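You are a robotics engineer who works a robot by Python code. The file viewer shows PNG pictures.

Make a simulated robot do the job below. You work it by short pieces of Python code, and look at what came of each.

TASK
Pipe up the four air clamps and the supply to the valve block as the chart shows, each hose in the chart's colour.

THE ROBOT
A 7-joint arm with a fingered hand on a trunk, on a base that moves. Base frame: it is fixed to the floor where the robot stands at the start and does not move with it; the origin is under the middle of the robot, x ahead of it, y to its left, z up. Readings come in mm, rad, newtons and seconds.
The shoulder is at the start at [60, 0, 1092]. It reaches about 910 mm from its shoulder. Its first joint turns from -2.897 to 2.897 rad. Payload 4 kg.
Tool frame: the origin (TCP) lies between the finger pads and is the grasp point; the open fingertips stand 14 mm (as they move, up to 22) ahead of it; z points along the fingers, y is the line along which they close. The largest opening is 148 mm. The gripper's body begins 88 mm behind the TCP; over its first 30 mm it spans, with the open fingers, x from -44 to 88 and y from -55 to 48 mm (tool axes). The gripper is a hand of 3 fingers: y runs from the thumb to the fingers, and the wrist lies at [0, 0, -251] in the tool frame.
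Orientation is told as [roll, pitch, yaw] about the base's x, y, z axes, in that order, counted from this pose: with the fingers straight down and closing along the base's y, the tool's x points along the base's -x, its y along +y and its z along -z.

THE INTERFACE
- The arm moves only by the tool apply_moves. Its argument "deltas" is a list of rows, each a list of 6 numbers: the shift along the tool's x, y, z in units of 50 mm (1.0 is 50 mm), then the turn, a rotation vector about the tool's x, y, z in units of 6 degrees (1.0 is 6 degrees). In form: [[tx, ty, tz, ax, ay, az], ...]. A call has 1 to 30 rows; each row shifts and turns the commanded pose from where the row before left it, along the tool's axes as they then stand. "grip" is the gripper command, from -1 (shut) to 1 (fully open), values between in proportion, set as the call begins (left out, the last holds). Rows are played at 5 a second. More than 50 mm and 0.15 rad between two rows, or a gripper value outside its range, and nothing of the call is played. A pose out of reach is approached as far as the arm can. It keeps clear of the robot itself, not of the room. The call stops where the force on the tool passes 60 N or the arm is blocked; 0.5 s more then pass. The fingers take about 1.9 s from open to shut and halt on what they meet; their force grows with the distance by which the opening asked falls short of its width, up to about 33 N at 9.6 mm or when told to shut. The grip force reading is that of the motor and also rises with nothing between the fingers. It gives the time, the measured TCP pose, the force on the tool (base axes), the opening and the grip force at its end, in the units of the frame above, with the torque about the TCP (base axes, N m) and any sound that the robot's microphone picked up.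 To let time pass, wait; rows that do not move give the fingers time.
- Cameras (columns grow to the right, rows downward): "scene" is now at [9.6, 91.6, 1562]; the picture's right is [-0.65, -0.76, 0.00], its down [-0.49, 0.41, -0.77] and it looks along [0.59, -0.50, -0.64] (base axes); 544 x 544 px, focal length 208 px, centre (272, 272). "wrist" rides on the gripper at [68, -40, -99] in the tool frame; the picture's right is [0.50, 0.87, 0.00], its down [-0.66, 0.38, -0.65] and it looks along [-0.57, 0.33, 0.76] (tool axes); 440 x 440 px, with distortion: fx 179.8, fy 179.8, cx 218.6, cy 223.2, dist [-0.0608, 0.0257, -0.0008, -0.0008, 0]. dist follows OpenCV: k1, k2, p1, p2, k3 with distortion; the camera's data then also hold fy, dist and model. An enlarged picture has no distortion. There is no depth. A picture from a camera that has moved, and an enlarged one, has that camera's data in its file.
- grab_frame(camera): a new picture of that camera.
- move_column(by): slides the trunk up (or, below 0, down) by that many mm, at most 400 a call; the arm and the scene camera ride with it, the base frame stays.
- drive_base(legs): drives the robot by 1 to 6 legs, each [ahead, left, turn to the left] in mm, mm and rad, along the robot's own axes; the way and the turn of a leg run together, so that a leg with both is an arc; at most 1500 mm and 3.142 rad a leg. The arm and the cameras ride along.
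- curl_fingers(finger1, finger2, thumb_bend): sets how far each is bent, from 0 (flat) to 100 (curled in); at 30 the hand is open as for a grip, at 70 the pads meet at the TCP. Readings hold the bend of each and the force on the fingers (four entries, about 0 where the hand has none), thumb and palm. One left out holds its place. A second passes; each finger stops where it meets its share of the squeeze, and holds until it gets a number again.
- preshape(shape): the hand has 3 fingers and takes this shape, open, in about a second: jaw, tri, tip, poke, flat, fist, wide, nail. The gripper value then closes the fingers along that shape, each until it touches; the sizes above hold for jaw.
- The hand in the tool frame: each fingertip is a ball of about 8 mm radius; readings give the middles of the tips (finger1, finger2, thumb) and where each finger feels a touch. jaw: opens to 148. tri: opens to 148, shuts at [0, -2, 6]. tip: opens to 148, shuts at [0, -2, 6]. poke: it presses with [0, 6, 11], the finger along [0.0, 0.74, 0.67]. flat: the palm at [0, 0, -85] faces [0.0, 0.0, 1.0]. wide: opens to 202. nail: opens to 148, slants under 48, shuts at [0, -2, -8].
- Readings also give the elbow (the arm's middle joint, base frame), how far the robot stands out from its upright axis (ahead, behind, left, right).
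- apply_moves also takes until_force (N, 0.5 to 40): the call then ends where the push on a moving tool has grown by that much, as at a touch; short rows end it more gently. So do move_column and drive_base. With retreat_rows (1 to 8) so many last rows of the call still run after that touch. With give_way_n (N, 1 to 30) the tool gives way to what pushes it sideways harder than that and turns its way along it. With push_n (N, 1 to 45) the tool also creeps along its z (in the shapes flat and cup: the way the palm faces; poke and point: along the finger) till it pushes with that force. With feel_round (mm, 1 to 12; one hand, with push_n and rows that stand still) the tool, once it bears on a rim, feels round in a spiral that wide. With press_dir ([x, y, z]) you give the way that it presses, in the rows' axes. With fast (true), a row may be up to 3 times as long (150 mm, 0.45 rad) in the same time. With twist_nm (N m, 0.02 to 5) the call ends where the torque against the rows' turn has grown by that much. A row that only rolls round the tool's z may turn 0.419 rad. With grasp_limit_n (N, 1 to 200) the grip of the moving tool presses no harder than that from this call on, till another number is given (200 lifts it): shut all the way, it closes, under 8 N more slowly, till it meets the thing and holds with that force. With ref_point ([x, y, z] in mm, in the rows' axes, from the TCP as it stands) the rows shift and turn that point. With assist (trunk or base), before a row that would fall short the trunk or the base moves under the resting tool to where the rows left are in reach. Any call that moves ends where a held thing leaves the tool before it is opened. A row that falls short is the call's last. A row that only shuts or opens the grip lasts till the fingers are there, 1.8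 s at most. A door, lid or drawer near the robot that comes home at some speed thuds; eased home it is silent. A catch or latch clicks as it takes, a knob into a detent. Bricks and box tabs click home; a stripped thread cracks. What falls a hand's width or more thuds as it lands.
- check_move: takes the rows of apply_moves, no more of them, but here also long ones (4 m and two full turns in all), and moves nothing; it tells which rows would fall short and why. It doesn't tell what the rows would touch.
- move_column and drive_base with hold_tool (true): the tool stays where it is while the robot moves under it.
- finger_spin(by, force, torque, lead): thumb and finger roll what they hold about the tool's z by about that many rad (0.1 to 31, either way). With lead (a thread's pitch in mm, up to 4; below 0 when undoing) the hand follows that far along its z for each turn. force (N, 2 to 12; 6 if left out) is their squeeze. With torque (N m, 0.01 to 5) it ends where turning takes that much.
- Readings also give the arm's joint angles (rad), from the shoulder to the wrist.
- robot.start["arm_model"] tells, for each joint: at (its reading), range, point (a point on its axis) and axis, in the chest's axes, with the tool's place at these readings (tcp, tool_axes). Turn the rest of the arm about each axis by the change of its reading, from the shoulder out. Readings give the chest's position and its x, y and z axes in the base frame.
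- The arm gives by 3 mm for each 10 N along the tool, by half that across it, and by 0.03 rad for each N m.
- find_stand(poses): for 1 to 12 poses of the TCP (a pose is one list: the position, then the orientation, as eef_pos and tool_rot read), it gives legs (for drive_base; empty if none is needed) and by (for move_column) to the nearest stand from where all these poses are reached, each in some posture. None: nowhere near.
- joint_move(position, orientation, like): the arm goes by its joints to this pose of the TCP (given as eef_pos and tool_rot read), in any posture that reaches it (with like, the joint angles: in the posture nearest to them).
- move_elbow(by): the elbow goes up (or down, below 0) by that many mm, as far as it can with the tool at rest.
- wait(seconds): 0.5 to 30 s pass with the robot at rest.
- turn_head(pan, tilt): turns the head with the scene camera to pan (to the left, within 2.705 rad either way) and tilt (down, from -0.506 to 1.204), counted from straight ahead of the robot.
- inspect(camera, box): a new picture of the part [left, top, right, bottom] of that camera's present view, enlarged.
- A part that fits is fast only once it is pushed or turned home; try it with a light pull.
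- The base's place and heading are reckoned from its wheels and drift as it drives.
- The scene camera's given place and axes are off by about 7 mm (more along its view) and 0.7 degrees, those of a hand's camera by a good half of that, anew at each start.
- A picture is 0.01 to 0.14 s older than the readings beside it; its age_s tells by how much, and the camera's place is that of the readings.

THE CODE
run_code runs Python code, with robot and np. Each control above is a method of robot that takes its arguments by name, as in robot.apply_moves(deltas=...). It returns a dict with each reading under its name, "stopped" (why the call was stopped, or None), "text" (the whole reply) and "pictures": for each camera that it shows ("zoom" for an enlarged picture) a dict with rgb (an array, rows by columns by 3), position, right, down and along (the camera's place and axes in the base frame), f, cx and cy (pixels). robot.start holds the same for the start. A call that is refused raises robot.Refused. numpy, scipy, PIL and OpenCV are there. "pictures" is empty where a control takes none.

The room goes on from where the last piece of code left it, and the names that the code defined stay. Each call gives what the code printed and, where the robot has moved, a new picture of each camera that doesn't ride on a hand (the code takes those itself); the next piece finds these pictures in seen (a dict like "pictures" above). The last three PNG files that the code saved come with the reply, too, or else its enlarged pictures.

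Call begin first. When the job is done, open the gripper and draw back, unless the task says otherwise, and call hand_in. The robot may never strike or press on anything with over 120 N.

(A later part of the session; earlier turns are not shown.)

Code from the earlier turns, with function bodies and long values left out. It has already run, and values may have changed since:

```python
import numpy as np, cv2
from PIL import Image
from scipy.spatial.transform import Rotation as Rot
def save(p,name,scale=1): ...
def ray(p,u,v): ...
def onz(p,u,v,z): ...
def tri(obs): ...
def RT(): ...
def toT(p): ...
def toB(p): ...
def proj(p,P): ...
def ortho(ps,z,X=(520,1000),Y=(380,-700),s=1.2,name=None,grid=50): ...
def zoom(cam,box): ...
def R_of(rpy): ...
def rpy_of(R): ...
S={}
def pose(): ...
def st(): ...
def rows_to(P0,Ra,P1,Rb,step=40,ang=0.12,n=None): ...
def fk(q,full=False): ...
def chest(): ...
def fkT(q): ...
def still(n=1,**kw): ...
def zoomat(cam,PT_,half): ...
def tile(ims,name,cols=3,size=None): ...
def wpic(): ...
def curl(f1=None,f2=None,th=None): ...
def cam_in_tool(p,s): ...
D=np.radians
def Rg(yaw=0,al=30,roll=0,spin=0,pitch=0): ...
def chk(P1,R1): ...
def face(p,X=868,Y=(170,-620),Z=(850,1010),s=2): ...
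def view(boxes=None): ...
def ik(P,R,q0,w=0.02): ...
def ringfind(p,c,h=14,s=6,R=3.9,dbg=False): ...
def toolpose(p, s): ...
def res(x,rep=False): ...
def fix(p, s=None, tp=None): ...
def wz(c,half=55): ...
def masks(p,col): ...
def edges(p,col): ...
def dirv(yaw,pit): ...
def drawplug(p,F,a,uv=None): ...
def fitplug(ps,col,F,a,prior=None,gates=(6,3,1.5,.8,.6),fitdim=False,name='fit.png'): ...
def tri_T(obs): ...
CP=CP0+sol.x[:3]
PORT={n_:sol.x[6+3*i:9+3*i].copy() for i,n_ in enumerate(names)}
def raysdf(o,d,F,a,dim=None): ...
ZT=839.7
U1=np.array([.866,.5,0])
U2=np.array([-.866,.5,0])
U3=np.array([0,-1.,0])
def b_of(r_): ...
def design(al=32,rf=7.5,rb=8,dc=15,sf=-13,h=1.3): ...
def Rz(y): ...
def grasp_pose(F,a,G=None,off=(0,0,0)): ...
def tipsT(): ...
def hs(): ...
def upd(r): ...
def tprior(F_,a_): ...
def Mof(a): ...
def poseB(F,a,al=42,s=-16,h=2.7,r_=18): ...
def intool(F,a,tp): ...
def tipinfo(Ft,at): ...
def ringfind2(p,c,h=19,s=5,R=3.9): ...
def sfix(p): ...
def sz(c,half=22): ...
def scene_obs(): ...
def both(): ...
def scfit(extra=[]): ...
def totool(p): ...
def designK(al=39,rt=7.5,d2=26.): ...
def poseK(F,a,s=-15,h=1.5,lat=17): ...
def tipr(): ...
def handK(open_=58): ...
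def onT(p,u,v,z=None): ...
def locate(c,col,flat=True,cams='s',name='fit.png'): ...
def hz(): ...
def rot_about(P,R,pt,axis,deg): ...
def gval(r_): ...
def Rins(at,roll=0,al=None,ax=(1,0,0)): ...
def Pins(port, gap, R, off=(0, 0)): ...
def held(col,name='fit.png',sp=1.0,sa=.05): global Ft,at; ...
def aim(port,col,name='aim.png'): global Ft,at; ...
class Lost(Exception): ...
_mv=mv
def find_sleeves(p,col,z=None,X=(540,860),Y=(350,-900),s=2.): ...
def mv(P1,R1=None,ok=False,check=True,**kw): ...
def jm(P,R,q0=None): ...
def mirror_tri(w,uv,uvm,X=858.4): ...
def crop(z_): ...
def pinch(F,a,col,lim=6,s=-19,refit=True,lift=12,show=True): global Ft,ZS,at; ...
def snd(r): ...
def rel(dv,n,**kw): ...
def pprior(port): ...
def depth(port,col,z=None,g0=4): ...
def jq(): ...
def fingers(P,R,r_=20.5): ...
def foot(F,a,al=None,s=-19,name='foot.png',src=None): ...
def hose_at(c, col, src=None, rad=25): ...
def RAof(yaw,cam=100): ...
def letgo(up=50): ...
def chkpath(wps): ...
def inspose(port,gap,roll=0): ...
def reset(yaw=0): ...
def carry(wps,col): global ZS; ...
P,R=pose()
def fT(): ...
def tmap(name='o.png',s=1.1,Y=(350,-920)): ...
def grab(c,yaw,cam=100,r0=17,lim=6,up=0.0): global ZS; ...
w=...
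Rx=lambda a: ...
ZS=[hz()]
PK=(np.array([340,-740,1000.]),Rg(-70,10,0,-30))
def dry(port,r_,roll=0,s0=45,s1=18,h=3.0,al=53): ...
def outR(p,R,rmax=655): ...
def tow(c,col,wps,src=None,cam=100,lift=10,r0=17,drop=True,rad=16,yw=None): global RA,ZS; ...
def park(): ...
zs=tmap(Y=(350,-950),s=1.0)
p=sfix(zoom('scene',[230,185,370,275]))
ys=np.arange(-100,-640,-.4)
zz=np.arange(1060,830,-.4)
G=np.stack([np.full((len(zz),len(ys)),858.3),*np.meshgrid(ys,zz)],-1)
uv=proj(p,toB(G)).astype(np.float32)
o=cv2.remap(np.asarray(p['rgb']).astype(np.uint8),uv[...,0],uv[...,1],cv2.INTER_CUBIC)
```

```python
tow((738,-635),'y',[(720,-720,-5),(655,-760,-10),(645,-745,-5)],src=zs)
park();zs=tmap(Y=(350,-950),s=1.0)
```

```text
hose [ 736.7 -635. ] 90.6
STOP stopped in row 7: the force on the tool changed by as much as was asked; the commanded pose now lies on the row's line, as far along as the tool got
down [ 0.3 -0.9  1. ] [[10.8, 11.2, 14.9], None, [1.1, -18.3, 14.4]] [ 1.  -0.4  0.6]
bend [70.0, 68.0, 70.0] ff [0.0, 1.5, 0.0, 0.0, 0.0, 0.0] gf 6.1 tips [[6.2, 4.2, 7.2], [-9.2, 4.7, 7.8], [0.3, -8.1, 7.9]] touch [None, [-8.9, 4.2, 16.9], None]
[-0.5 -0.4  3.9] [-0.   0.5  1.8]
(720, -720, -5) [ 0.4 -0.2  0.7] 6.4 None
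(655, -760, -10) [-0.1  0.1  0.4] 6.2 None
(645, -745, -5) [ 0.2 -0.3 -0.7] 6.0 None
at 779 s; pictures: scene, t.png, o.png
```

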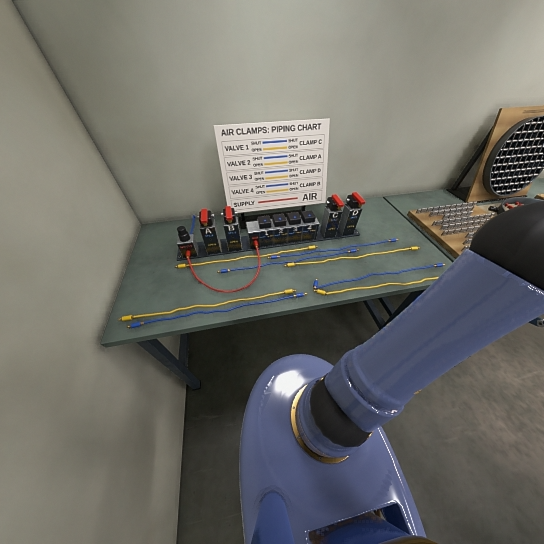

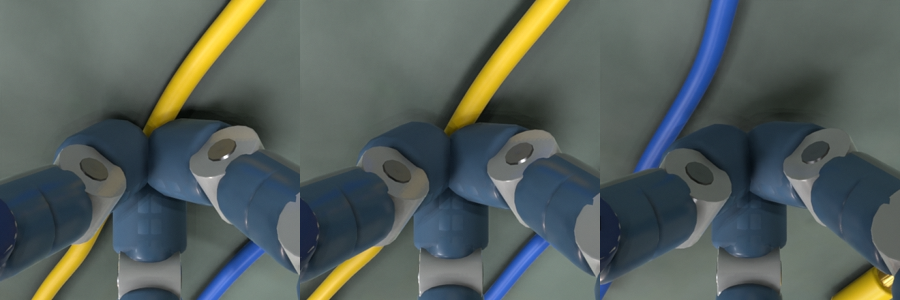

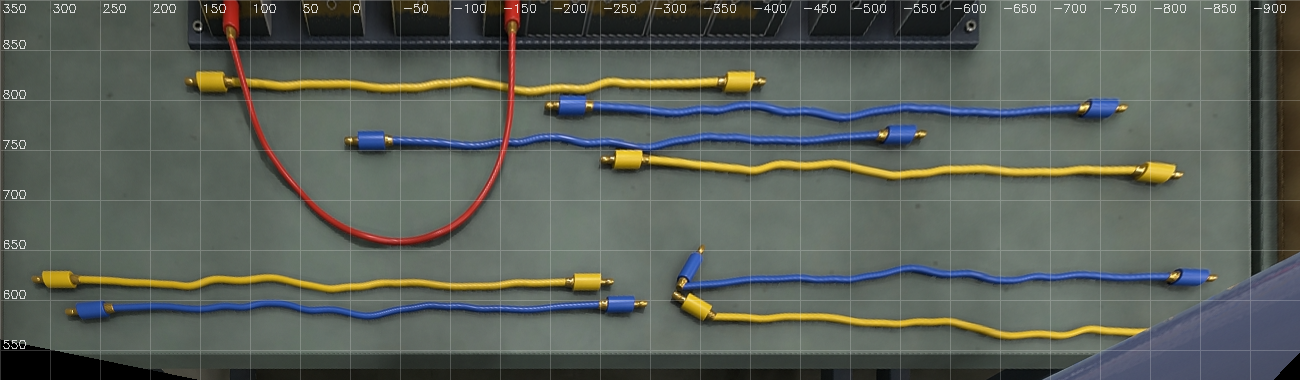

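```python
tow((739,-322),'y',[(690,-240,-15,16),(650,-120,-10,16),(642,60,0,16),(642,250,0,10),(642,232,0,8)],src=zs,cam=170,lift=14,rad=14)
print(S['joint angles'])
mv([640,100,960]);mv([600,-300,1000],RAof(90,130));park();zs=tmap(Y=(350,-950),s=1.0)
```

```text
hose [ 738.7 -321.8] 82.8
Traceback (most recent call last):
  File "code107", line 1, in <module>
    tow((739,-322),'y',[(690,-240,-15,16),(650,-120,-10,16),(642,60,0,16),(642,250,0,10),(642,232,0,8)],src=zs,cam=170,lift=14,rad=14)
    ~~~^^^^^^^^^^^^^^^^^^^^^^^^^^^^^^^^^^^^^^^^^^^^^^^^^^^^^^^^^^^^^^^^^^^^^^^^^^^^^^^^^^^^^^^^^^^^^^^^^^^^^^^^^^^^^^^^^^^^^^^^^^^^^^^
  File "code101", line 13, in tow
    mv([min(c[0],790),c[1],935],outR(c,RA,640))
    ~~^^^^^^^^^^^^^^^^^^^^^^^^^^^^^^^^^^^^^^^^^
  File "code54", line 5, in mv
    if not t.startswith('every'): raise Lost('reach: '+t)
                                  ^^^^^^^^^^^^^^^^^^^^^^^
Lost: reach: would fall short: row 12, 13, 14, 15, 16 (row 12: joint 6, 7 at its end (1 is at the shoulder); short by 17.0 mm and 0.087 rad; another posture of the arm reaches the last pose; with assist the robot looks for a place from which the rows are in reach)
at 779 s; pictures: scene
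```

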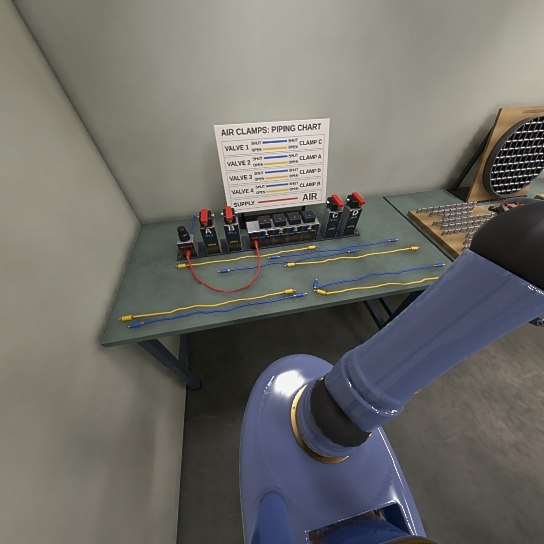

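```python
MID=(np.array([620,-480,980.]),Rg(0,5,0,-30))
mv(*MID)
tow((739,-322),'y',[(690,-240,-15,16),(650,-120,-10,16),(642,60,0,16),(642,250,0,10),(642,232,0,8)],src=zs,cam=170,lift=14,rad=14)
print(S['joint angles'])
mv([640,100,960]);mv([640,-250,980],RAof(90,110));mv(*MID);park();zs=tmap(Y=(350,-950),s=1.0)
```

```text
hose [ 738.7 -321.8] 82.8
STOP stopped in row 7: the force on the tool changed by as much as was asked; the commanded pose now lies on the row's line, as far along as the tool got
down [-1.3 -1.3  0.9] [None, None, [1.2, -17.6, 14.7]] [-0.3 -0.7  1.8]
bend [70.0, 67.0, 70.0] ff [0.0, 4.2, 0.0, 0.0, 0.0, 0.1] gf 5.7 tips [[4.4, 3.6, 6.4], [-10.1, 6.1, 8.6], [-0.1, -4.3, 7.7]] touch [None, [-10.5, 5.4, 16.1], None]
[ 1.  -0.5  4.5] [-0.8 -1.2  1.7]
(690, -240, -15, 16) [-1.8  0.5 -0.5] 5.9 None
(650, -120, -10, 16) [0.4 0.5 0.3] 6.2 None
(642, 60, 0, 16) [ 0.4 -0.7  0.5] 4.6 None
(642, 250, 0, 10) [-0.2  0.   0.5] 6.0 None
(642, 232, 0, 8) [ 0.7 -0.1  0. ] 5.6 None
[-0.644, 0.853, 0.492, 0.96, -0.372, 1.398, 0.126]
at 814 s; pictures: scene, t.png, o.png
```

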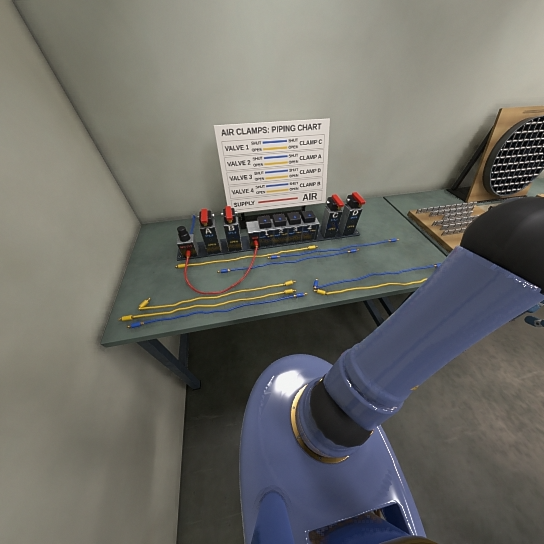

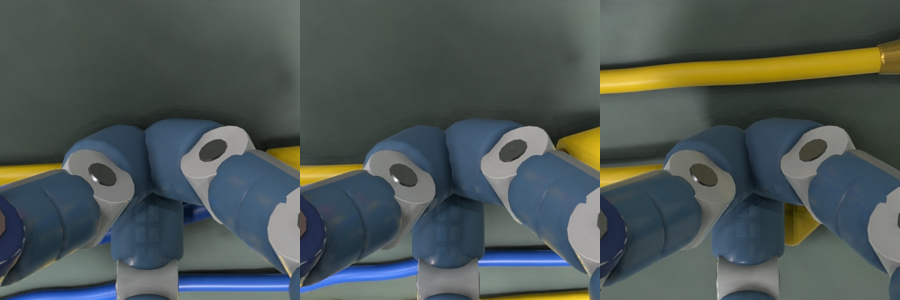

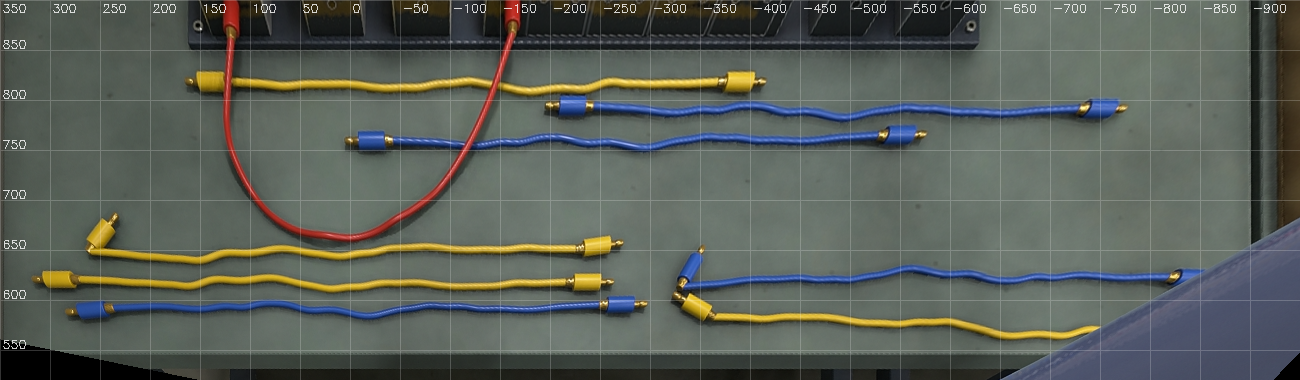

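```python
mv(*MID)
tow((763,-508),'b',[(690,-600,-15),(660,-720,-10),(655,-815,0)],src=zs,rad=14)
print(S['joint angles'])
park();zs=tmap(Y=(350,-950),s=1.0)
```

```text
hose [ 764.1 -508. ] 93.5
STOP stopped in row 7: the force on the tool changed by as much as was asked; the commanded pose now lies on the row's line, as far along as the tool got
down [ 0.3 -1.4 -0.4] [None, None, [0.3, -17.8, 14.7]] [0.8 0.4 0.8]
bend [68.0, 69.0, 70.0] ff [0.2, 0.0, 0.0, 0.0, 3.4, 0.0] gf 5.9 tips [[7.7, 5.7, 7.5], [-8.4, 7.3, 7.2], [0.1, -11.0, 8.6]] touch [None, None, [1.0, -11.5, 17.2]]
[-1.6 -0.4  3.5] [-0.1 -1.3  1.5]
(690, -600, -15) [-0.   0.3 -0.1] 6.6 None
(660, -720, -10) [-0.2  0.7 -0.7] 6.6 None
(655, -815, 0) [-0.6  0.2  0.1] 5.7 None
[1.002, 0.894, 0.061, 0.862, -0.021, 1.009, -1.023]
at 837 s; pictures: scene, t.png, o.png
```

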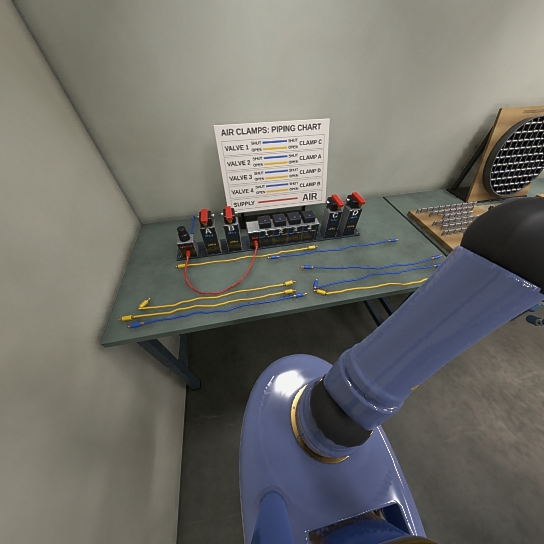

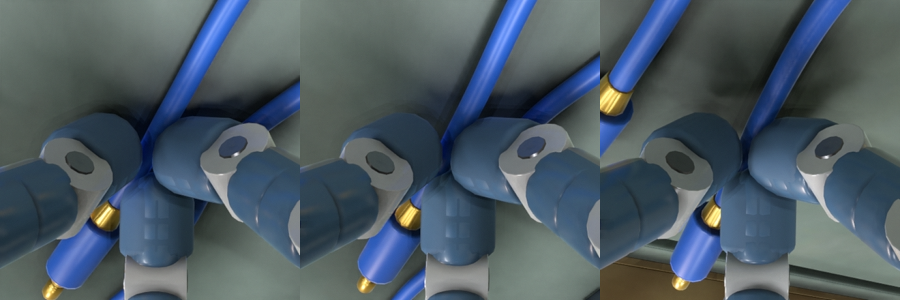

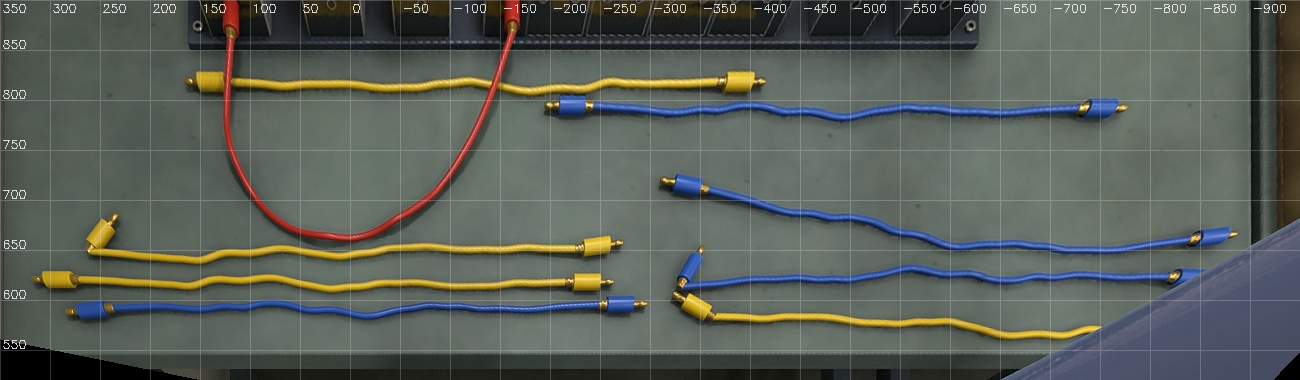

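```python
mv(*MID)
tow((703,-381),'b',[(675,-385,5),(650,-410,10),(648,-416,12)],src=zs,rad=14)
Z1=ZS
tow((792,-265),'b',[(775,-290,0),(735,-330,8),(730,-375,10)],src=zs,rad=12)
tile([z['rgb'] for z in Z1+ZS],'t.png',6,220)
print(S['joint angles'])
park();zs=tmap(Y=(350,-950),s=1.0)
```

```text
hose [ 704.9 -380.8] 74.5
STOP stopped in row 8: the force on the tool changed by as much as was asked; the commanded pose now lies on the row's line, as far along as the tool got
down [-0.   1.3 -0.2] [None, None, [0.9, -19.2, 14.5]] [-0.2  0.3  0.5]
bend [68.0, 69.0, 70.0] ff [0.0, 0.0, 0.2, 0.0, 3.3, 0.0] gf 6.0 tips [[9.0, 6.6, 6.6], [-8.4, 5.4, 5.8], [-0.3, -10.5, 7.0]] touch [None, None, [1.3, -12.1, 16.3]]
[-0.6 -0.3  3.1] [-0.4  1.7  0. ]
(675, -385, 5) [-0.2  0.4 -0.8] 6.0 None
(650, -410, 10) [ 0.2 -0.1 -1.4] 6.3 None
(648, -416, 12) [ 0.  -0.1  0.2] 6.3 None
hose [ 793.1 -264.8] 85.8
STOP stopped in row 7: the force on the tool changed by as much as was asked; the commanded pose now lies on the row's line, as far along as the tool got
down [ 1.1 -2.1  0.1] [None, [-13.6, 6.3, 14.8], None] [0.4 0.7 1.3]
bend [69.0, 71.0, 70.0] ff [0.5, 0.0, 0.0, 0.1, 3.0, 0.1] gf 5.8 tips [[7.2, 5.8, 6.7], [-5.1, 4.3, 4.4], [0.4, -10.9, 7.2]] touch [[5.7, 1.9, 13.7], None, [-2.6, -13.4, 15.1]]
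[-1.6  0.4  3. ] [-0.6 -0.6  1.5]
(775, -290, 0) [-0.2  0.2  0.2] 6.8 None
(735, -330, 8) [ 0.5 -0.8 -0.4] 5.9 None
(730, -375, 10) [ 0.1  0.2 -0.7] 6.1 None
[0.417, 0.501, 0.173, 1.513, -0.091, 1.133, -0.328]
at 873 s; pictures: scene, t.png, o.png
```

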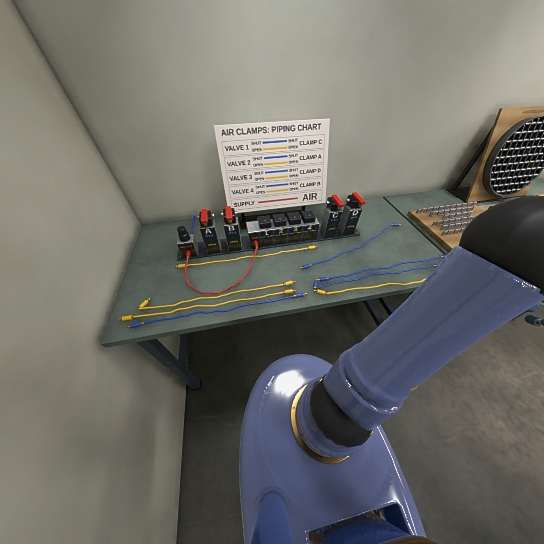

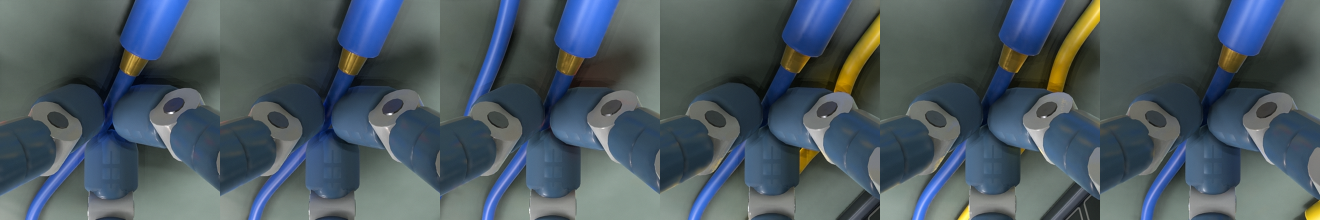

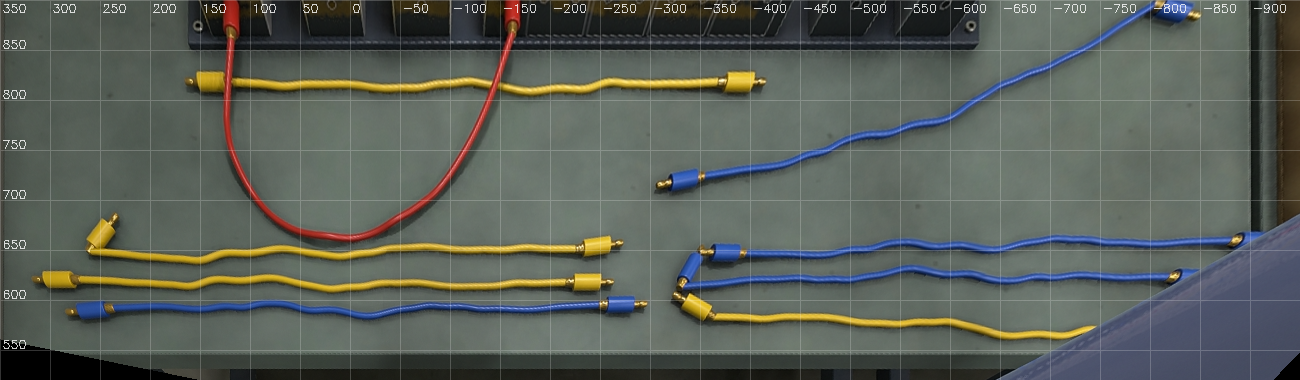

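```python
Ry=lambda a: Rot.from_euler('y',D(a)).as_matrix()
mv(*MID)
c,yw=hose_at(np.array([819,-340.]),'y',src=zs,rad=12);print(c,yw)
RA=Ry(-7)@RAof(yw,100);print(RA[:,2],[ (RA@U).round(2) for U in (U1,U2,U3)])
PA=np.array([c[0]+2,c[1],ZT+16.5])
for f_ in fingers(PA,RA,16.5): print(f_.round(0).tolist())
print('cam',(PA+RA@CP).round(0))
still(1,grip=gval(16.5),grasp_limit_n=200)
mv(PA+[-45,0,75],RA);mv(PA+[-8,0,30],RA,step=8,until_force=2.5);print(fT(),S['touch'])
mv(PA+[-1,0,12],RA,step=4,until_force=2.5);print(fT(),S['touch'])
w=wpic();Image.fromarray(w['rgb']).resize((800,800),Image.BICUBIC).save('t.png')
```

```text
[ 816.584 -340.084] 94.60315187664622
[ 0.122  0.    -0.993] [array([0.43, 0.9 , 0.05]), array([ 0.56, -0.82,  0.07]), array([-0.99, -0.08, -0.12])]
[[826.0, -325.0, 851.0], [831.0, -310.0, 871.0], [833.0, -298.0, 903.0], [824.0, -304.0, 953.0]]
[[829.0, -354.0, 851.0], [836.0, -368.0, 871.0], [840.0, -379.0, 904.0], [830.0, -373.0, 953.0]]
[[803.0, -341.0, 848.0], [784.0, -343.0, 865.0], [767.0, -344.0, 895.0], [767.0, -343.0, 946.0]]
cam [ 764. -275.  945.]
Traceback (most recent call last):
  File "code111", line 9, in <module>
    mv(PA+[-45,0,75],RA);mv(PA+[-8,0,30],RA,step=8,until_force=2.5);print(fT(),S['touch'])
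                                                                               ~^^^^^^^^^
KeyError: 'touch'
at 881 s; pictures: scene
```

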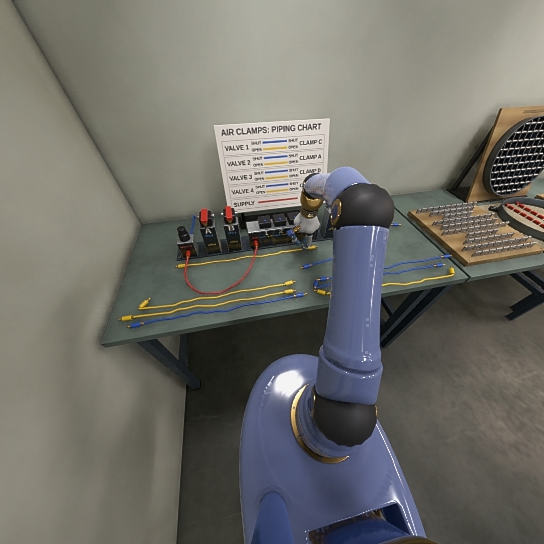

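```python
r=mv(PA+[-1,0,12],RA,step=4,until_force=2.5);print(fT(),S.get('touch'))
ZS=[hz()]
r=mv(PA+[0,0,-5],RA,step=2.5,until_force=2.5);print((pose()[0]-PA).round(1),fT(),S.get('touch'));ZS.append(hz())
still(1,grip=-1,grasp_limit_n=6);still(2);hs();ZS.append(hz())
mv(pose()[0]+[-6,0,14],step=6,ok=True);hs();ZS.append(hz())
tile([z['rgb'] for z in ZS],'t.png',4,330)
```

```text
[ 0.8  0.5 -0.1] None
STOP stopped in row 6: the force on the tool changed by as much as was asked; the commanded pose now lies on the row's line, as far along as the tool got
[-0.5  0.7  1.3] [ 0.2 -0.1  0.8] [None, None, [5.4, -17.9, 15.1]]
bend [70.0, 71.0, 70.0] ff [0.1, 0.1, 0.1, 0.0, 0.0, 0.0] gf 6.5 tips [[7.0, 3.3, 7.2], [-3.5, 3.5, 5.4], [0.2, -6.8, 7.0]] touch None
bend [70.0, 71.0, 70.0] ff [0.0, 0.0, 0.1, 0.0, 0.1, 0.0] gf 6.1 tips [[5.1, 3.2, 7.0], [-3.5, 3.5, 5.4], [0.4, -6.1, 6.7]] touch None
at 887 s; pictures: scene, t.png
```

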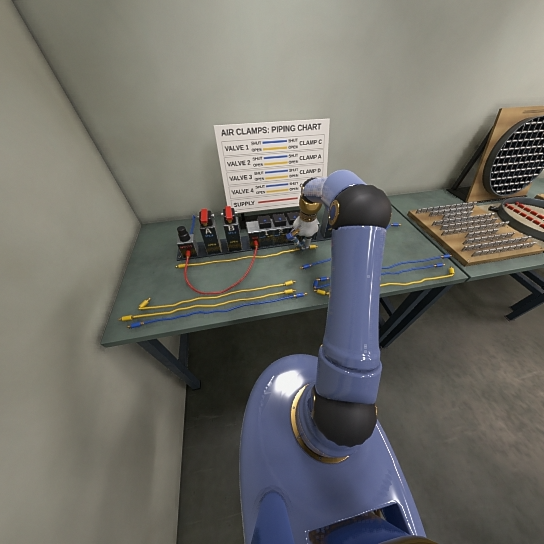

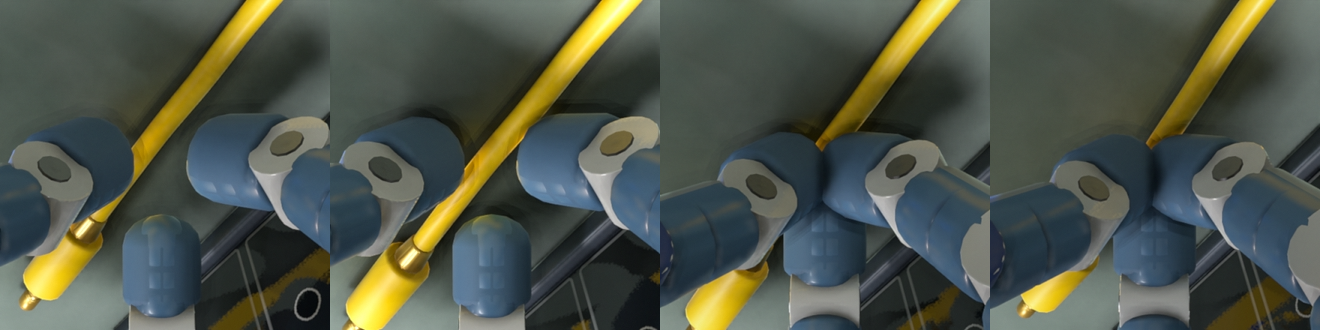

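```python
z0=ZT+16;ZS=[];R0=RAof(yw,100)
for w in [(790,-370,-10,22),(740,-450,-22,30),(697,-560,-15,25),(690,-690,-3,10)]:
    Rw=Rot.from_euler('z',D(w[2])).as_matrix()@R0
    r=mv([w[0],w[1],z0+w[3]],Rw,step=16,ok=True);print(w,fT(),S['grasp_force'],r['stopped']);ZS.append(hz())
P=pose()[0];mv([P[0],P[1],z0+4],step=6,ok=True);still(1,grip=gval(16),grasp_limit_n=200);still(1);mv(pose()[0]+[-10,10,60])
tile([z['rgb'] for z in ZS],'t.png',4,300)
park();zs=tmap(Y=(350,-950),s=1.0)
```

```text
(790, -370, -10, 22) [-41.8 -13.4  -5.4] 6.0 None
Traceback (most recent call last):
  File "code113", line 4, in <module>
    r=mv([w[0],w[1],z0+w[3]],Rw,step=16,ok=True);print(w,fT(),S['grasp_force'],r['stopped']);ZS.append(hz())
  File "code54", line 5, in mv
    if not t.startswith('every'): raise Lost('reach: '+t)
                                  ^^^^^^^^^^^^^^^^^^^^^^^
Lost: reach: would fall short: row 2 (row 2: the arm is stretched; short by 33.0 mm and 0.07 rad; no clear posture reaches the last pose from here; it does with the base 100.0 mm ahead and 0.0 to the left; it does with the tool turned by [0.0, -0.506, 0.122] rad about the base axes; with assist the robot looks for a place from which the rows are in reach)
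at 890 s; pictures: scene, 1494_zoom.png
```

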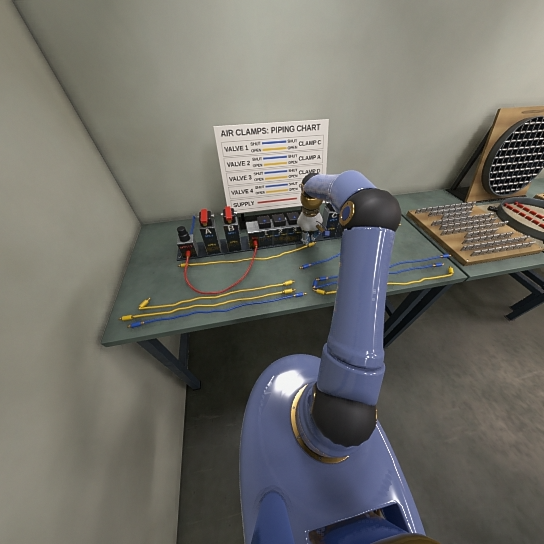

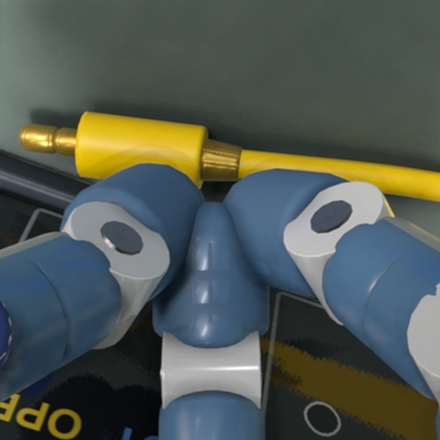

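```python
P,R=pose();print(P,R.round(3));print(S['text']);print(R0.round(3),RA.round(3),yw)
```

```text
[ 825.872 -372.979  884.6  ] [[ 0.124  0.981  0.147]
 [ 0.988 -0.108 -0.115]
 [-0.097  0.159 -0.983]]
time: 889.4
eef_pos: [615.7, -664.9, 884.6]
tool_rot: [-0.085, -0.167, -0.59]
force: [-43.7, 3.9, -5.4]
moment: [-0.14, -1.86, 0.17]
gripper_width: 0.0
grasp_force: 6.0
shape: jaw
bend: [68.0, 74.0, 70.0]
finger forces: [0.0, 41.7, 0.0, 0.1, 0.0, 0.0]
fingertips: [[6.3, 5.1, 8.6], [2.3, -3.4, 4.3], [0.2, -10.2, 8.7]]
touch: [-, [-36.0, 16.0, -41.9], -]
joint angles: [0.438, 0.73, 0.391, 1.295, -0.408, 1.025, -1.346]
elbow: [317.1, -486.5, 1224.5]
joints allow a turn about the tool's z of: [5.061, -1.92]
trunk travel left (down, up): [-430.0, 160.0]
robot x, y, heading: [84.7, -288.7, -0.403]
stands out: [673.0, 316.0, 322.0, 297.0]
chest position: [80.6, -285.2, 994.8]
chest axes: [[0.9215, -0.3884, 0.0035], [0.3883, 0.9215, 0.0013], [-0.0037, 0.0001, 1.0]]
head pan, tilt: [-0.201, 0.852]
[[-0.08   0.997  0.   ]
 [ 0.997  0.08   0.   ]
 [ 0.     0.    -1.   ]] [[-0.08   0.989  0.122]
 [ 0.997  0.08   0.   ]
 [-0.01   0.121 -0.993]] 94.60315187664622
at 890 s; pictures: none, as the robot has not moved
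```

```python
R0=np.array([[-1.,0,0],[0,1,0],[0,0,-1]])
P,R=pose();print(P,R.round(3))
c_,C_=chest();a_,B_=fk(np.array(S['joint angles']));print((c_+C_@a_).round(1),(C_@B_).round(3))
if np.abs(C_@B_-R).max()<.08:
    r=rel([-35,0,0],4);print(r['stopped'],fT(),pose()[0],S.get('touch'),S['robot x, y, heading'],S['chest position'])
import types
used={}
for n_,f_ in list(globals().items()):
    if isinstance(f_,types.FunctionType):
        st_=[f_.__code__]
        while st_:
            co=st_.pop();st_+=[k for k in co.co_consts if isinstance(k,types.CodeType)]
            import dis
            for ins in dis.get_instructions(co):
                if ins.opname=='LOAD_GLOBAL' and ins.argval in globals() and not isinstance(globals()[ins.argval],(types.ModuleType,)): used.setdefault(ins.argval,set()).add(n_)
print({k:len(v) for k,v in used.items() if not isinstance(globals()[k],types.FunctionType)})
print(sorted(k for k in used if isinstance(globals()[k],types.FunctionType)))
```

```text
[ 825.872 -372.979  884.6  ] [[-0.968  0.202  0.147]
 [ 0.187  0.976 -0.115]
 [-0.166 -0.084 -0.983]]
[ 824.8 -371.4  885. ] [[-0.969  0.199  0.147]
 [ 0.183  0.977 -0.112]
 [-0.166 -0.082 -0.983]]
None [ 0.4 -0.2  0.5] [ 805.252 -363.993  886.3  ] None [84.8, -288.8, -0.402] [85.4, -287.4, 994.6]
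{'Rot': 21, 'TH': 2, 'robot': 11, 'R0': 2, 'S': 18, 'PT': 1, 'AX': 1, 'Q0': 1, 'TCP0': 1, 'TA0': 1, 'Lost': 2, 'D': 7, 'VIEWS': 1, 'QR': 1, 'CR0': 2, 'CP0': 2, 'ob': 1, 'TP': 1, 'CP': 3, 'CR': 1, 'DIM': 3, 'U1': 6, 'U2': 4, 'U3': 4, 'ZA': 6, 'EZ': 5, 'PORT': 8, 'SC': 3, 'RING': 2, 'Ft': 3, 'SC0': 1, 'K': 1, 'AL': 4, 'at': 2, 'QN': 1, 'ZS': 4, 'ZT': 4, 'PK': 1, 'RA': 1, 'SH': 2}
['Mof', 'RAof', 'RT', 'R_of', 'Rg', 'Rx', 'Rz', '_mv', 'chest', 'chk', 'crop', 'curl', 'dirv', 'drawplug', 'edges', 'fT', 'find_sleeves', 'fingers', 'fitplug', 'fix', 'fk', 'grab', 'gval', 'held', 'hose_at', 'hs', 'hz', 'ik', 'intool', 'jm', 'least_squares', 'masks', 'mv', 'onz', 'ortho', 'outR', 'pose', 'poseB', 'pprior', 'proj', 'ray', 'raysdf', 'ringfind', 'ringfind2', 'rows_to', 'rpy_of', 'sfix', 'still', 'sz', 'tile', 'tipsT', 'toB', 'toT', 'toolpose', 'totool', 'tprior', 'tri', 'upd', 'wpic', 'wz', 'zoom', 'zoomat']
at 893 s; pictures: scene
```

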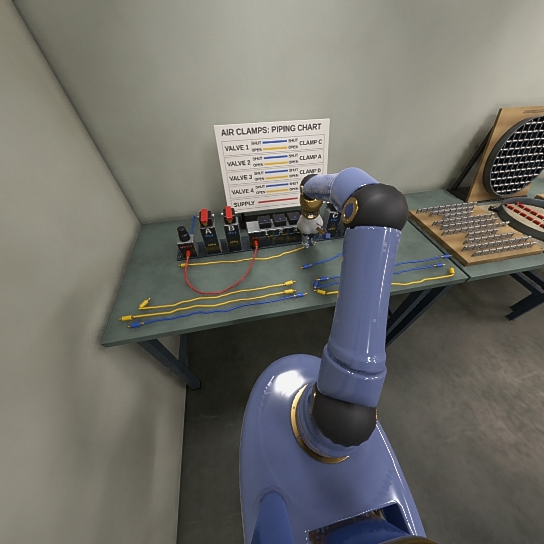

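```python
import copy
_PROT={k:globals()[k] for k in 'Rot TH R0 PT AX Q0 TCP0 TA0 D QR CR0 CP0 CP CR DIM U1 U2 U3 ZA EZ PORT SC RING SC0 K QN ZT SH Mof RAof RT R_of Rg Rx Rz chest chk crop edges fT fingers fix fk gval hs hz ik jm masks proj ray sfix still sz tile toB toT upd wpic wz zoom rel'.split()}
def guard():
    bad=[k for k,v in _PROT.items() if globals()[k] is not v]
    if bad:
        globals().update({k:_PROT[k] for k in bad});print('RESTORED',bad)
def pose():
    guard();return toT(S['eef_pos']), RT().T@R_of(S['tool_rot'])
def mv(P1,R1=None,ok=False,check=True,**kw):
    P,R=pose();R1=R if R1 is None else R1;P1=np.array(P1,float)
    if check and (np.linalg.norm(P1-P)>25 or Rot.from_matrix(R.T@R1).magnitude()>.1):
        t=chk(P1,R1)
        if not t.startswith('every'): raise Lost('reach: '+t)
    own='until_force' in kw
    if not own and P1[0]>775 and P1[2]<1000: kw['until_force']=8
    r=_mv(P1,R1,**kw)
    if r['stopped'] and not own and (not ok or 'force' in r['stopped']): raise Lost(r['stopped'])
    if np.linalg.norm(S['force'])>12 and not own: raise Lost('force %s'%fT())
    if not r['stopped'] and np.linalg.norm(pose()[0]-P1)>(15 if ok else 6): raise Lost('short by %s q=%s'%((pose()[0]-P1).round(1),S['joint angles']))
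    return r
print([k for k,v in used.items() if k in('Rx','Rz')],used['Rx'],used['Rz'])
mv([770,-370,940]);still(1,grip=gval(17),grasp_limit_n=200);mv(*MID);park();zs=tmap(Y=(350,-950),s=1.0)
for pn in ('SUP','AIR'):
    z=sz(PORT[pn]-[13,0,0],22);F,a,inf=fitplug([z],'r',PORT[pn].copy(),np.array([1.,0,0]),prior=lambda F_,a_:np.r_[(F_[2]-PORT[pn][2])/.1,a_[1:]/.01],gates=(4,2,1,.6),name=None);print(pn,(F-PORT[pn]).round(1),inf['n'],inf['rms'])
for pn in ('1S','4O','CO','DS','AO'):
    f=ringfind(sz(PORT[pn],22),PORT[pn],h=10);print(pn,None if f is None else ((f[0]-PORT[pn]).round(1),round(f[1],2)))
```

```text
['Rz', 'Rx'] {'dry'} {'Mof', 'grasp_pose', 'find_sleeves'}
SUP [-1.4 -0.9  0. ] [95] 0.147
AIR [-2.  0.  0.] [104] 0.122
1S (array([ 0. , -0. , -1.9]), 0.94)
4O (array([ 0. ,  0.1, -1.5]), 0.93)
CO (array([ 0. , -0.1, -1.7]), 0.93)
DS (array([ 0. ,  0.3, -1.4]), 0.94)
AO (array([ 0. , -0.2, -2.2]), 0.9)
at 905 s; pictures: scene, o.png
```

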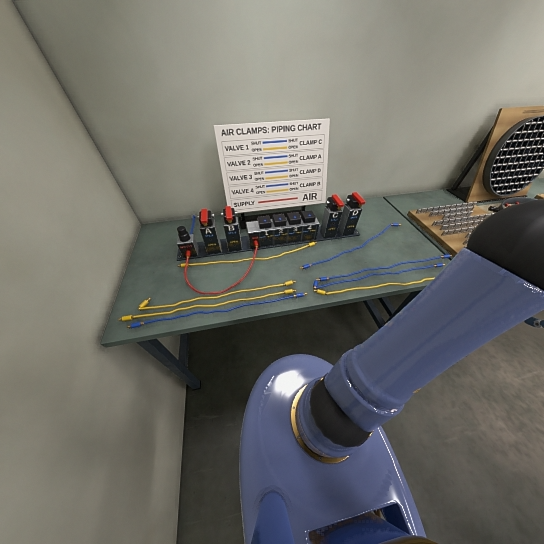

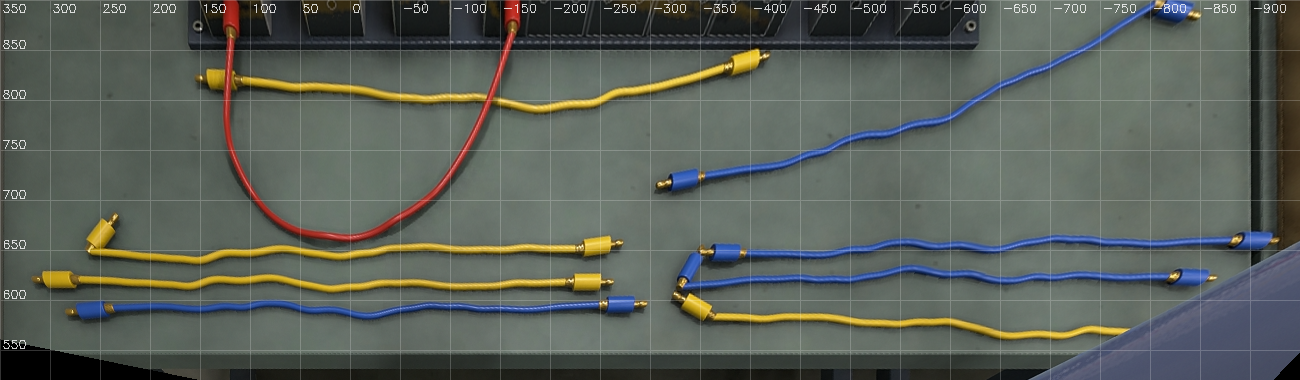

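```python
p2=sfix(zoom('scene',[230,185,370,275]))
for pn in ('1S','2S','4O','CO','DS'):
    print(pn,[None if f is None else ((f[0]-PORT[pn]).round(1)[1:],round(f[1],2)) for f in (ringfind(p,PORT[pn],h=10),ringfind(p2,PORT[pn],h=10))])
print(p['position'],p2['position'],p['along'],p2['along'])
```

```text
1S [(array([ 0.2, -1.2]), 0.88), (array([ 0.2, -1.4]), 0.9)]
2S [(array([ 0.2, -1.1]), 0.89), (array([ 0.3, -1.3]), 0.87)]
4O [(array([ 0.6, -0.7]), 0.89), (array([ 0.6, -0.9]), 0.88)]
CO [(array([ 0.4, -0.9]), 0.87), (array([ 0.4, -1. ]), 0.88)]
DS [None, None]
[ 160.035 -172.127 1435.18 ] [ 160.035 -172.127 1435.18 ] [ 0.542 -0.369 -0.755] [ 0.542 -0.369 -0.755]
at 905 s; pictures: 1517_zoom.png
```

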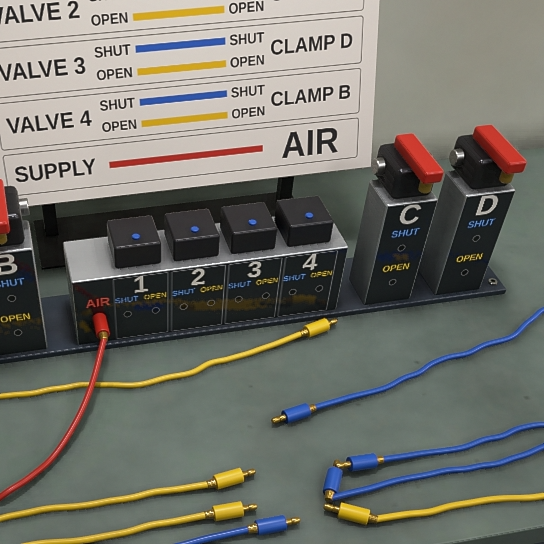

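```python
mv(*MID)
tow((797,-245),'y',[(765,-255,-10,4),(735,-270,-20,4)],src=zs,rad=14,lift=4,r0=16.5)
park();zs=tmap(Y=(350,-950),s=1.0)
```

```text
hose [ 798.9 -244.8] 108.7
STOP stopped in row 8: the force on the tool changed by as much as was asked; the commanded pose now lies on the row's line, as far along as the tool got
down [-1.4  0.   1.3] [None, [-13.1, 8.9, 14.8], None] [0.1 0.3 0.4]
bend [68.0, 69.0, 70.0] ff [1.6, 0.1, 0.0, 0.0, 0.1, 0.0] gf 6.3 tips [[7.8, 4.4, 8.2], [-6.4, 3.3, 7.9], [0.1, -6.4, 6.8]] touch [[8.0, 3.1, 17.3], None, None]
[-0.4  0.   6.9] [-1.4  0.3  2.9]
(765, -255, -10, 4) [-0.3  0.7  1.1] 5.4 None
(735, -270, -20, 4) [1.3 1.3 3.4] 6.2 None
at 936 s; pictures: scene, t.png, o.png
```

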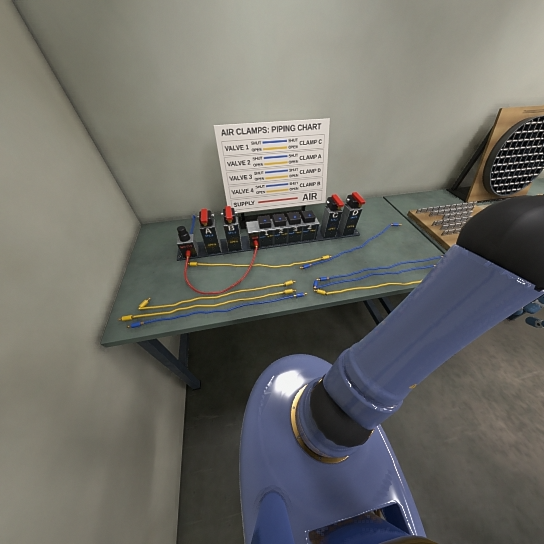

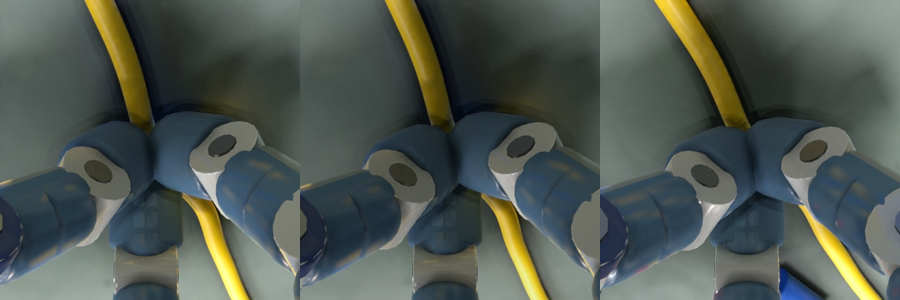

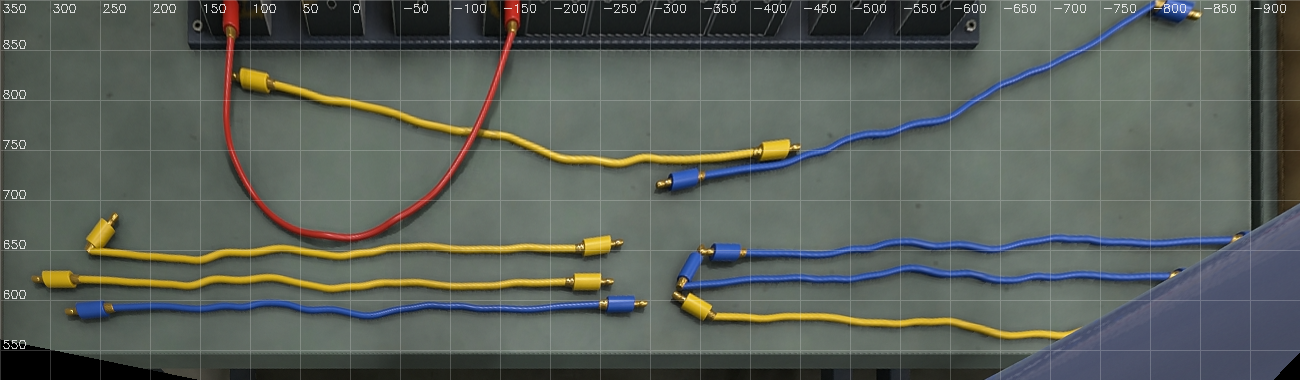

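```python
mv(*MID)
c,yw=hose_at(np.array([745,-378.]),'y',src=zs,rad=12);c=c+[3,0]
tow(c,'y',[(740,-420,-5,30),(700,-520,-15,30),(690,-600,-8,20),(690,-680,-3,10)],yw=yw,cam=60,lift=20,r0=16.5)
park();zs=tmap(Y=(350,-950),s=1.0)
```

```text
hose [ 747.3 -377.8] 99.2
STOP stopped in row 6: the force on the tool changed by as much as was asked; the commanded pose now lies on the row's line, as far along as the tool got
down [2.7 1.4 5.9] None [-0.   1.1  0.3]
bend [69.0, 70.0, 70.0] ff [0.0, 0.1, 0.0, 0.1, 0.1, 0.0] gf 5.9 tips [[5.9, 5.6, 7.8], [-5.4, 3.7, 6.9], [0.5, -3.4, 6.7]] touch None
[-1.4 -1.1  2.6] [2.  0.3 6.6]
(740, -420, -5, 30) [-0.6  0.6  0.1] 5.7 None
(700, -520, -15, 30) [ 0.2  0.1 -0.2] 6.5 None
(690, -600, -8, 20) [-0.2  0.1  0.4] 5.8 None
(690, -680, -3, 10) [-0.1 -0.2  1. ] 5.8 None
at 961 s; pictures: scene, t.png, o.png
```

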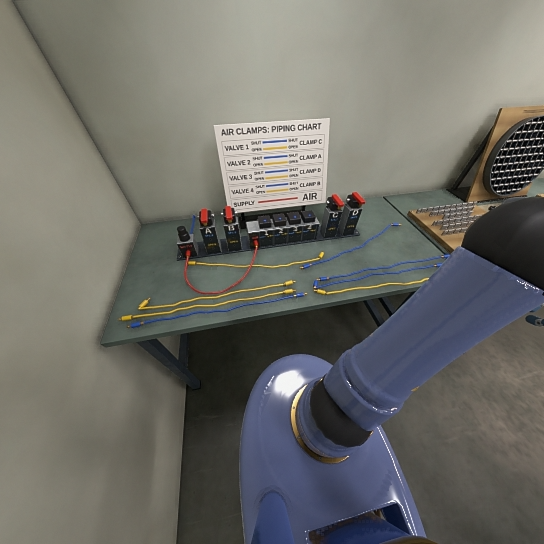

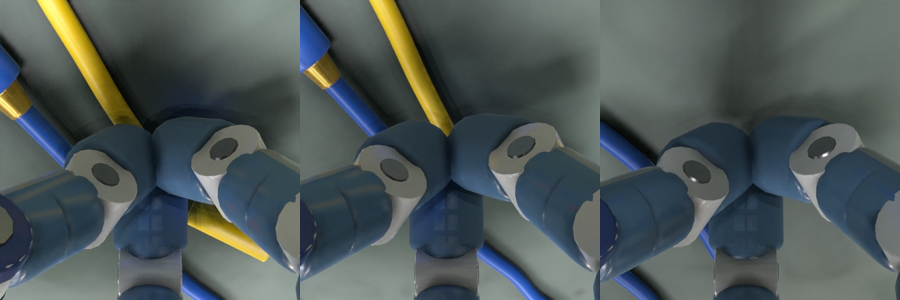

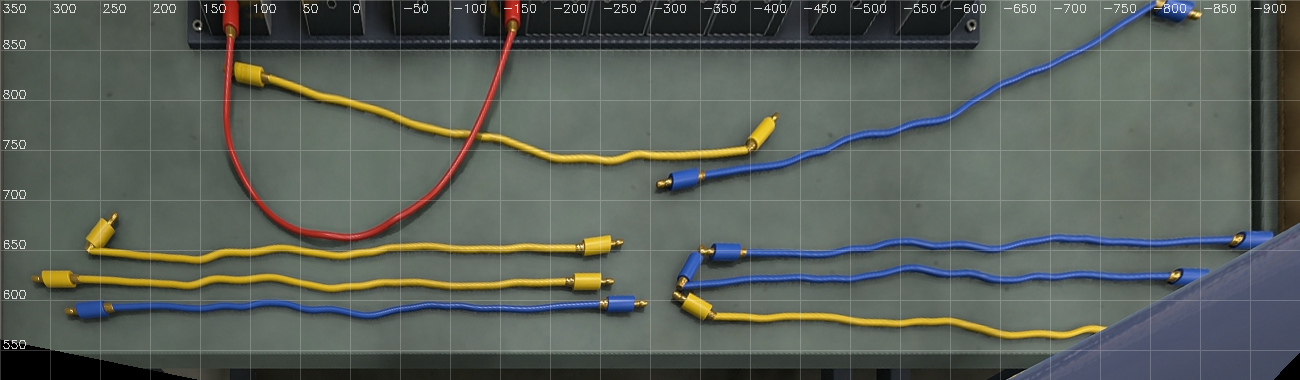

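```python
mv(*MID)
tow((760,-490),'b',[(725,-492,-6,5),(692,-494,-12,5)],src=zs,rad=14,lift=5,r0=16.5)
park();zs=tmap(Y=(350,-950),s=1.0)
```

```text
hose [ 758.3 -490.4] 116.0
Traceback (most recent call last):
  File "code120", line 2, in <module>
    tow((760,-490),'b',[(725,-492,-6,5),(692,-494,-12,5)],src=zs,rad=14,lift=5,r0=16.5)
    ~~~^^^^^^^^^^^^^^^^^^^^^^^^^^^^^^^^^^^^^^^^^^^^^^^^^^^^^^^^^^^^^^^^^^^^^^^^^^^^^^^^
  File "code101", line 13, in tow
    mv([min(c[0],790),c[1],935],outR(c,RA,640))
    ~~^^^^^^^^^^^^^^^^^^^^^^^^^^^^^^^^^^^^^^^^^
  File "code116", line 20, in mv
    if not r['stopped'] and np.linalg.norm(pose()[0]-P1)>(15 if ok else 6): raise Lost('short by %s q=%s'%((pose()[0]-P1).round(1),S['joint angles']))
                                                                            ^^^^^^^^^^^^^^^^^^^^^^^^^^^^^^^^^^^^^^^^^^^^^^^^^^^^^^^^^^^^^^^^^^^^^^^^^^
Lost: short by [-5.  -2.7  2. ] q=[0.504, 0.712, 0.045, 1.089, -0.03, 1.347, 0.136]
at 965 s; pictures: scene
```

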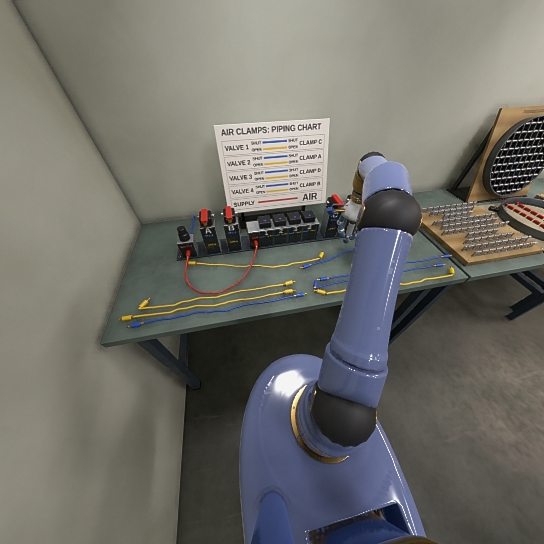

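```python
def mv(P1,R1=None,ok=False,check=True,**kw):
    P,R=pose();R1=R if R1 is None else R1;P1=np.array(P1,float);dist=np.linalg.norm(P1-P)
    if check and (dist>25 or Rot.from_matrix(R.T@R1).magnitude()>.1):
        t=chk(P1,R1)
        if not t.startswith('every'): raise Lost('reach: '+t)
    own='until_force' in kw
    if not own and P1[0]>775 and P1[2]<1000: kw['until_force']=8
    r=_mv(P1,R1,**kw)
    if r['stopped'] and not own and (not ok or 'force' in r['stopped']): raise Lost(r['stopped'])
    if np.linalg.norm(S['force'])>12 and not own: raise Lost('force %s'%fT())
    if not r['stopped'] and np.linalg.norm(pose()[0]-P1)>(15 if ok else 7)+.03*dist: raise Lost('short by %s q=%s'%((pose()[0]-P1).round(1),S['joint angles']))
    return r
tow((760,-490),'b',[(725,-492,-6,5),(692,-494,-12,5)],src=zs,rad=14,lift=5,r0=16.5)
park();zs=tmap(Y=(350,-950),s=1.0)
```

```text
hose [ 758.3 -490.4] 116.0
STOP stopped in row 7: the force on the tool changed by as much as was asked; the commanded pose now lies on the row's line, as far along as the tool got
down [ 0.9  1.2 -0.9] [None, None, [2.3, -17.5, 15.2]] [-0.9 -0.2  1.5]
bend [68.0, 70.0, 70.0] ff [1.0, 0.0, 0.0, 0.0, 0.0, 0.1] gf 6.4 tips [[8.3, 5.0, 7.5], [-5.2, 3.1, 6.9], [0.7, -3.9, 6.9]] touch [[8.0, 3.1, 16.9], None, None]
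[ 1.  -1.6  4.9] [0.9 0.6 1.6]
(725, -492, -6, 5) [-0.4 -0.9 -0.2] 6.3 None
(692, -494, -12, 5) [ 0.3 -0.3  0.5] 6.0 None
at 980 s; pictures: scene, t.png, o.png
```

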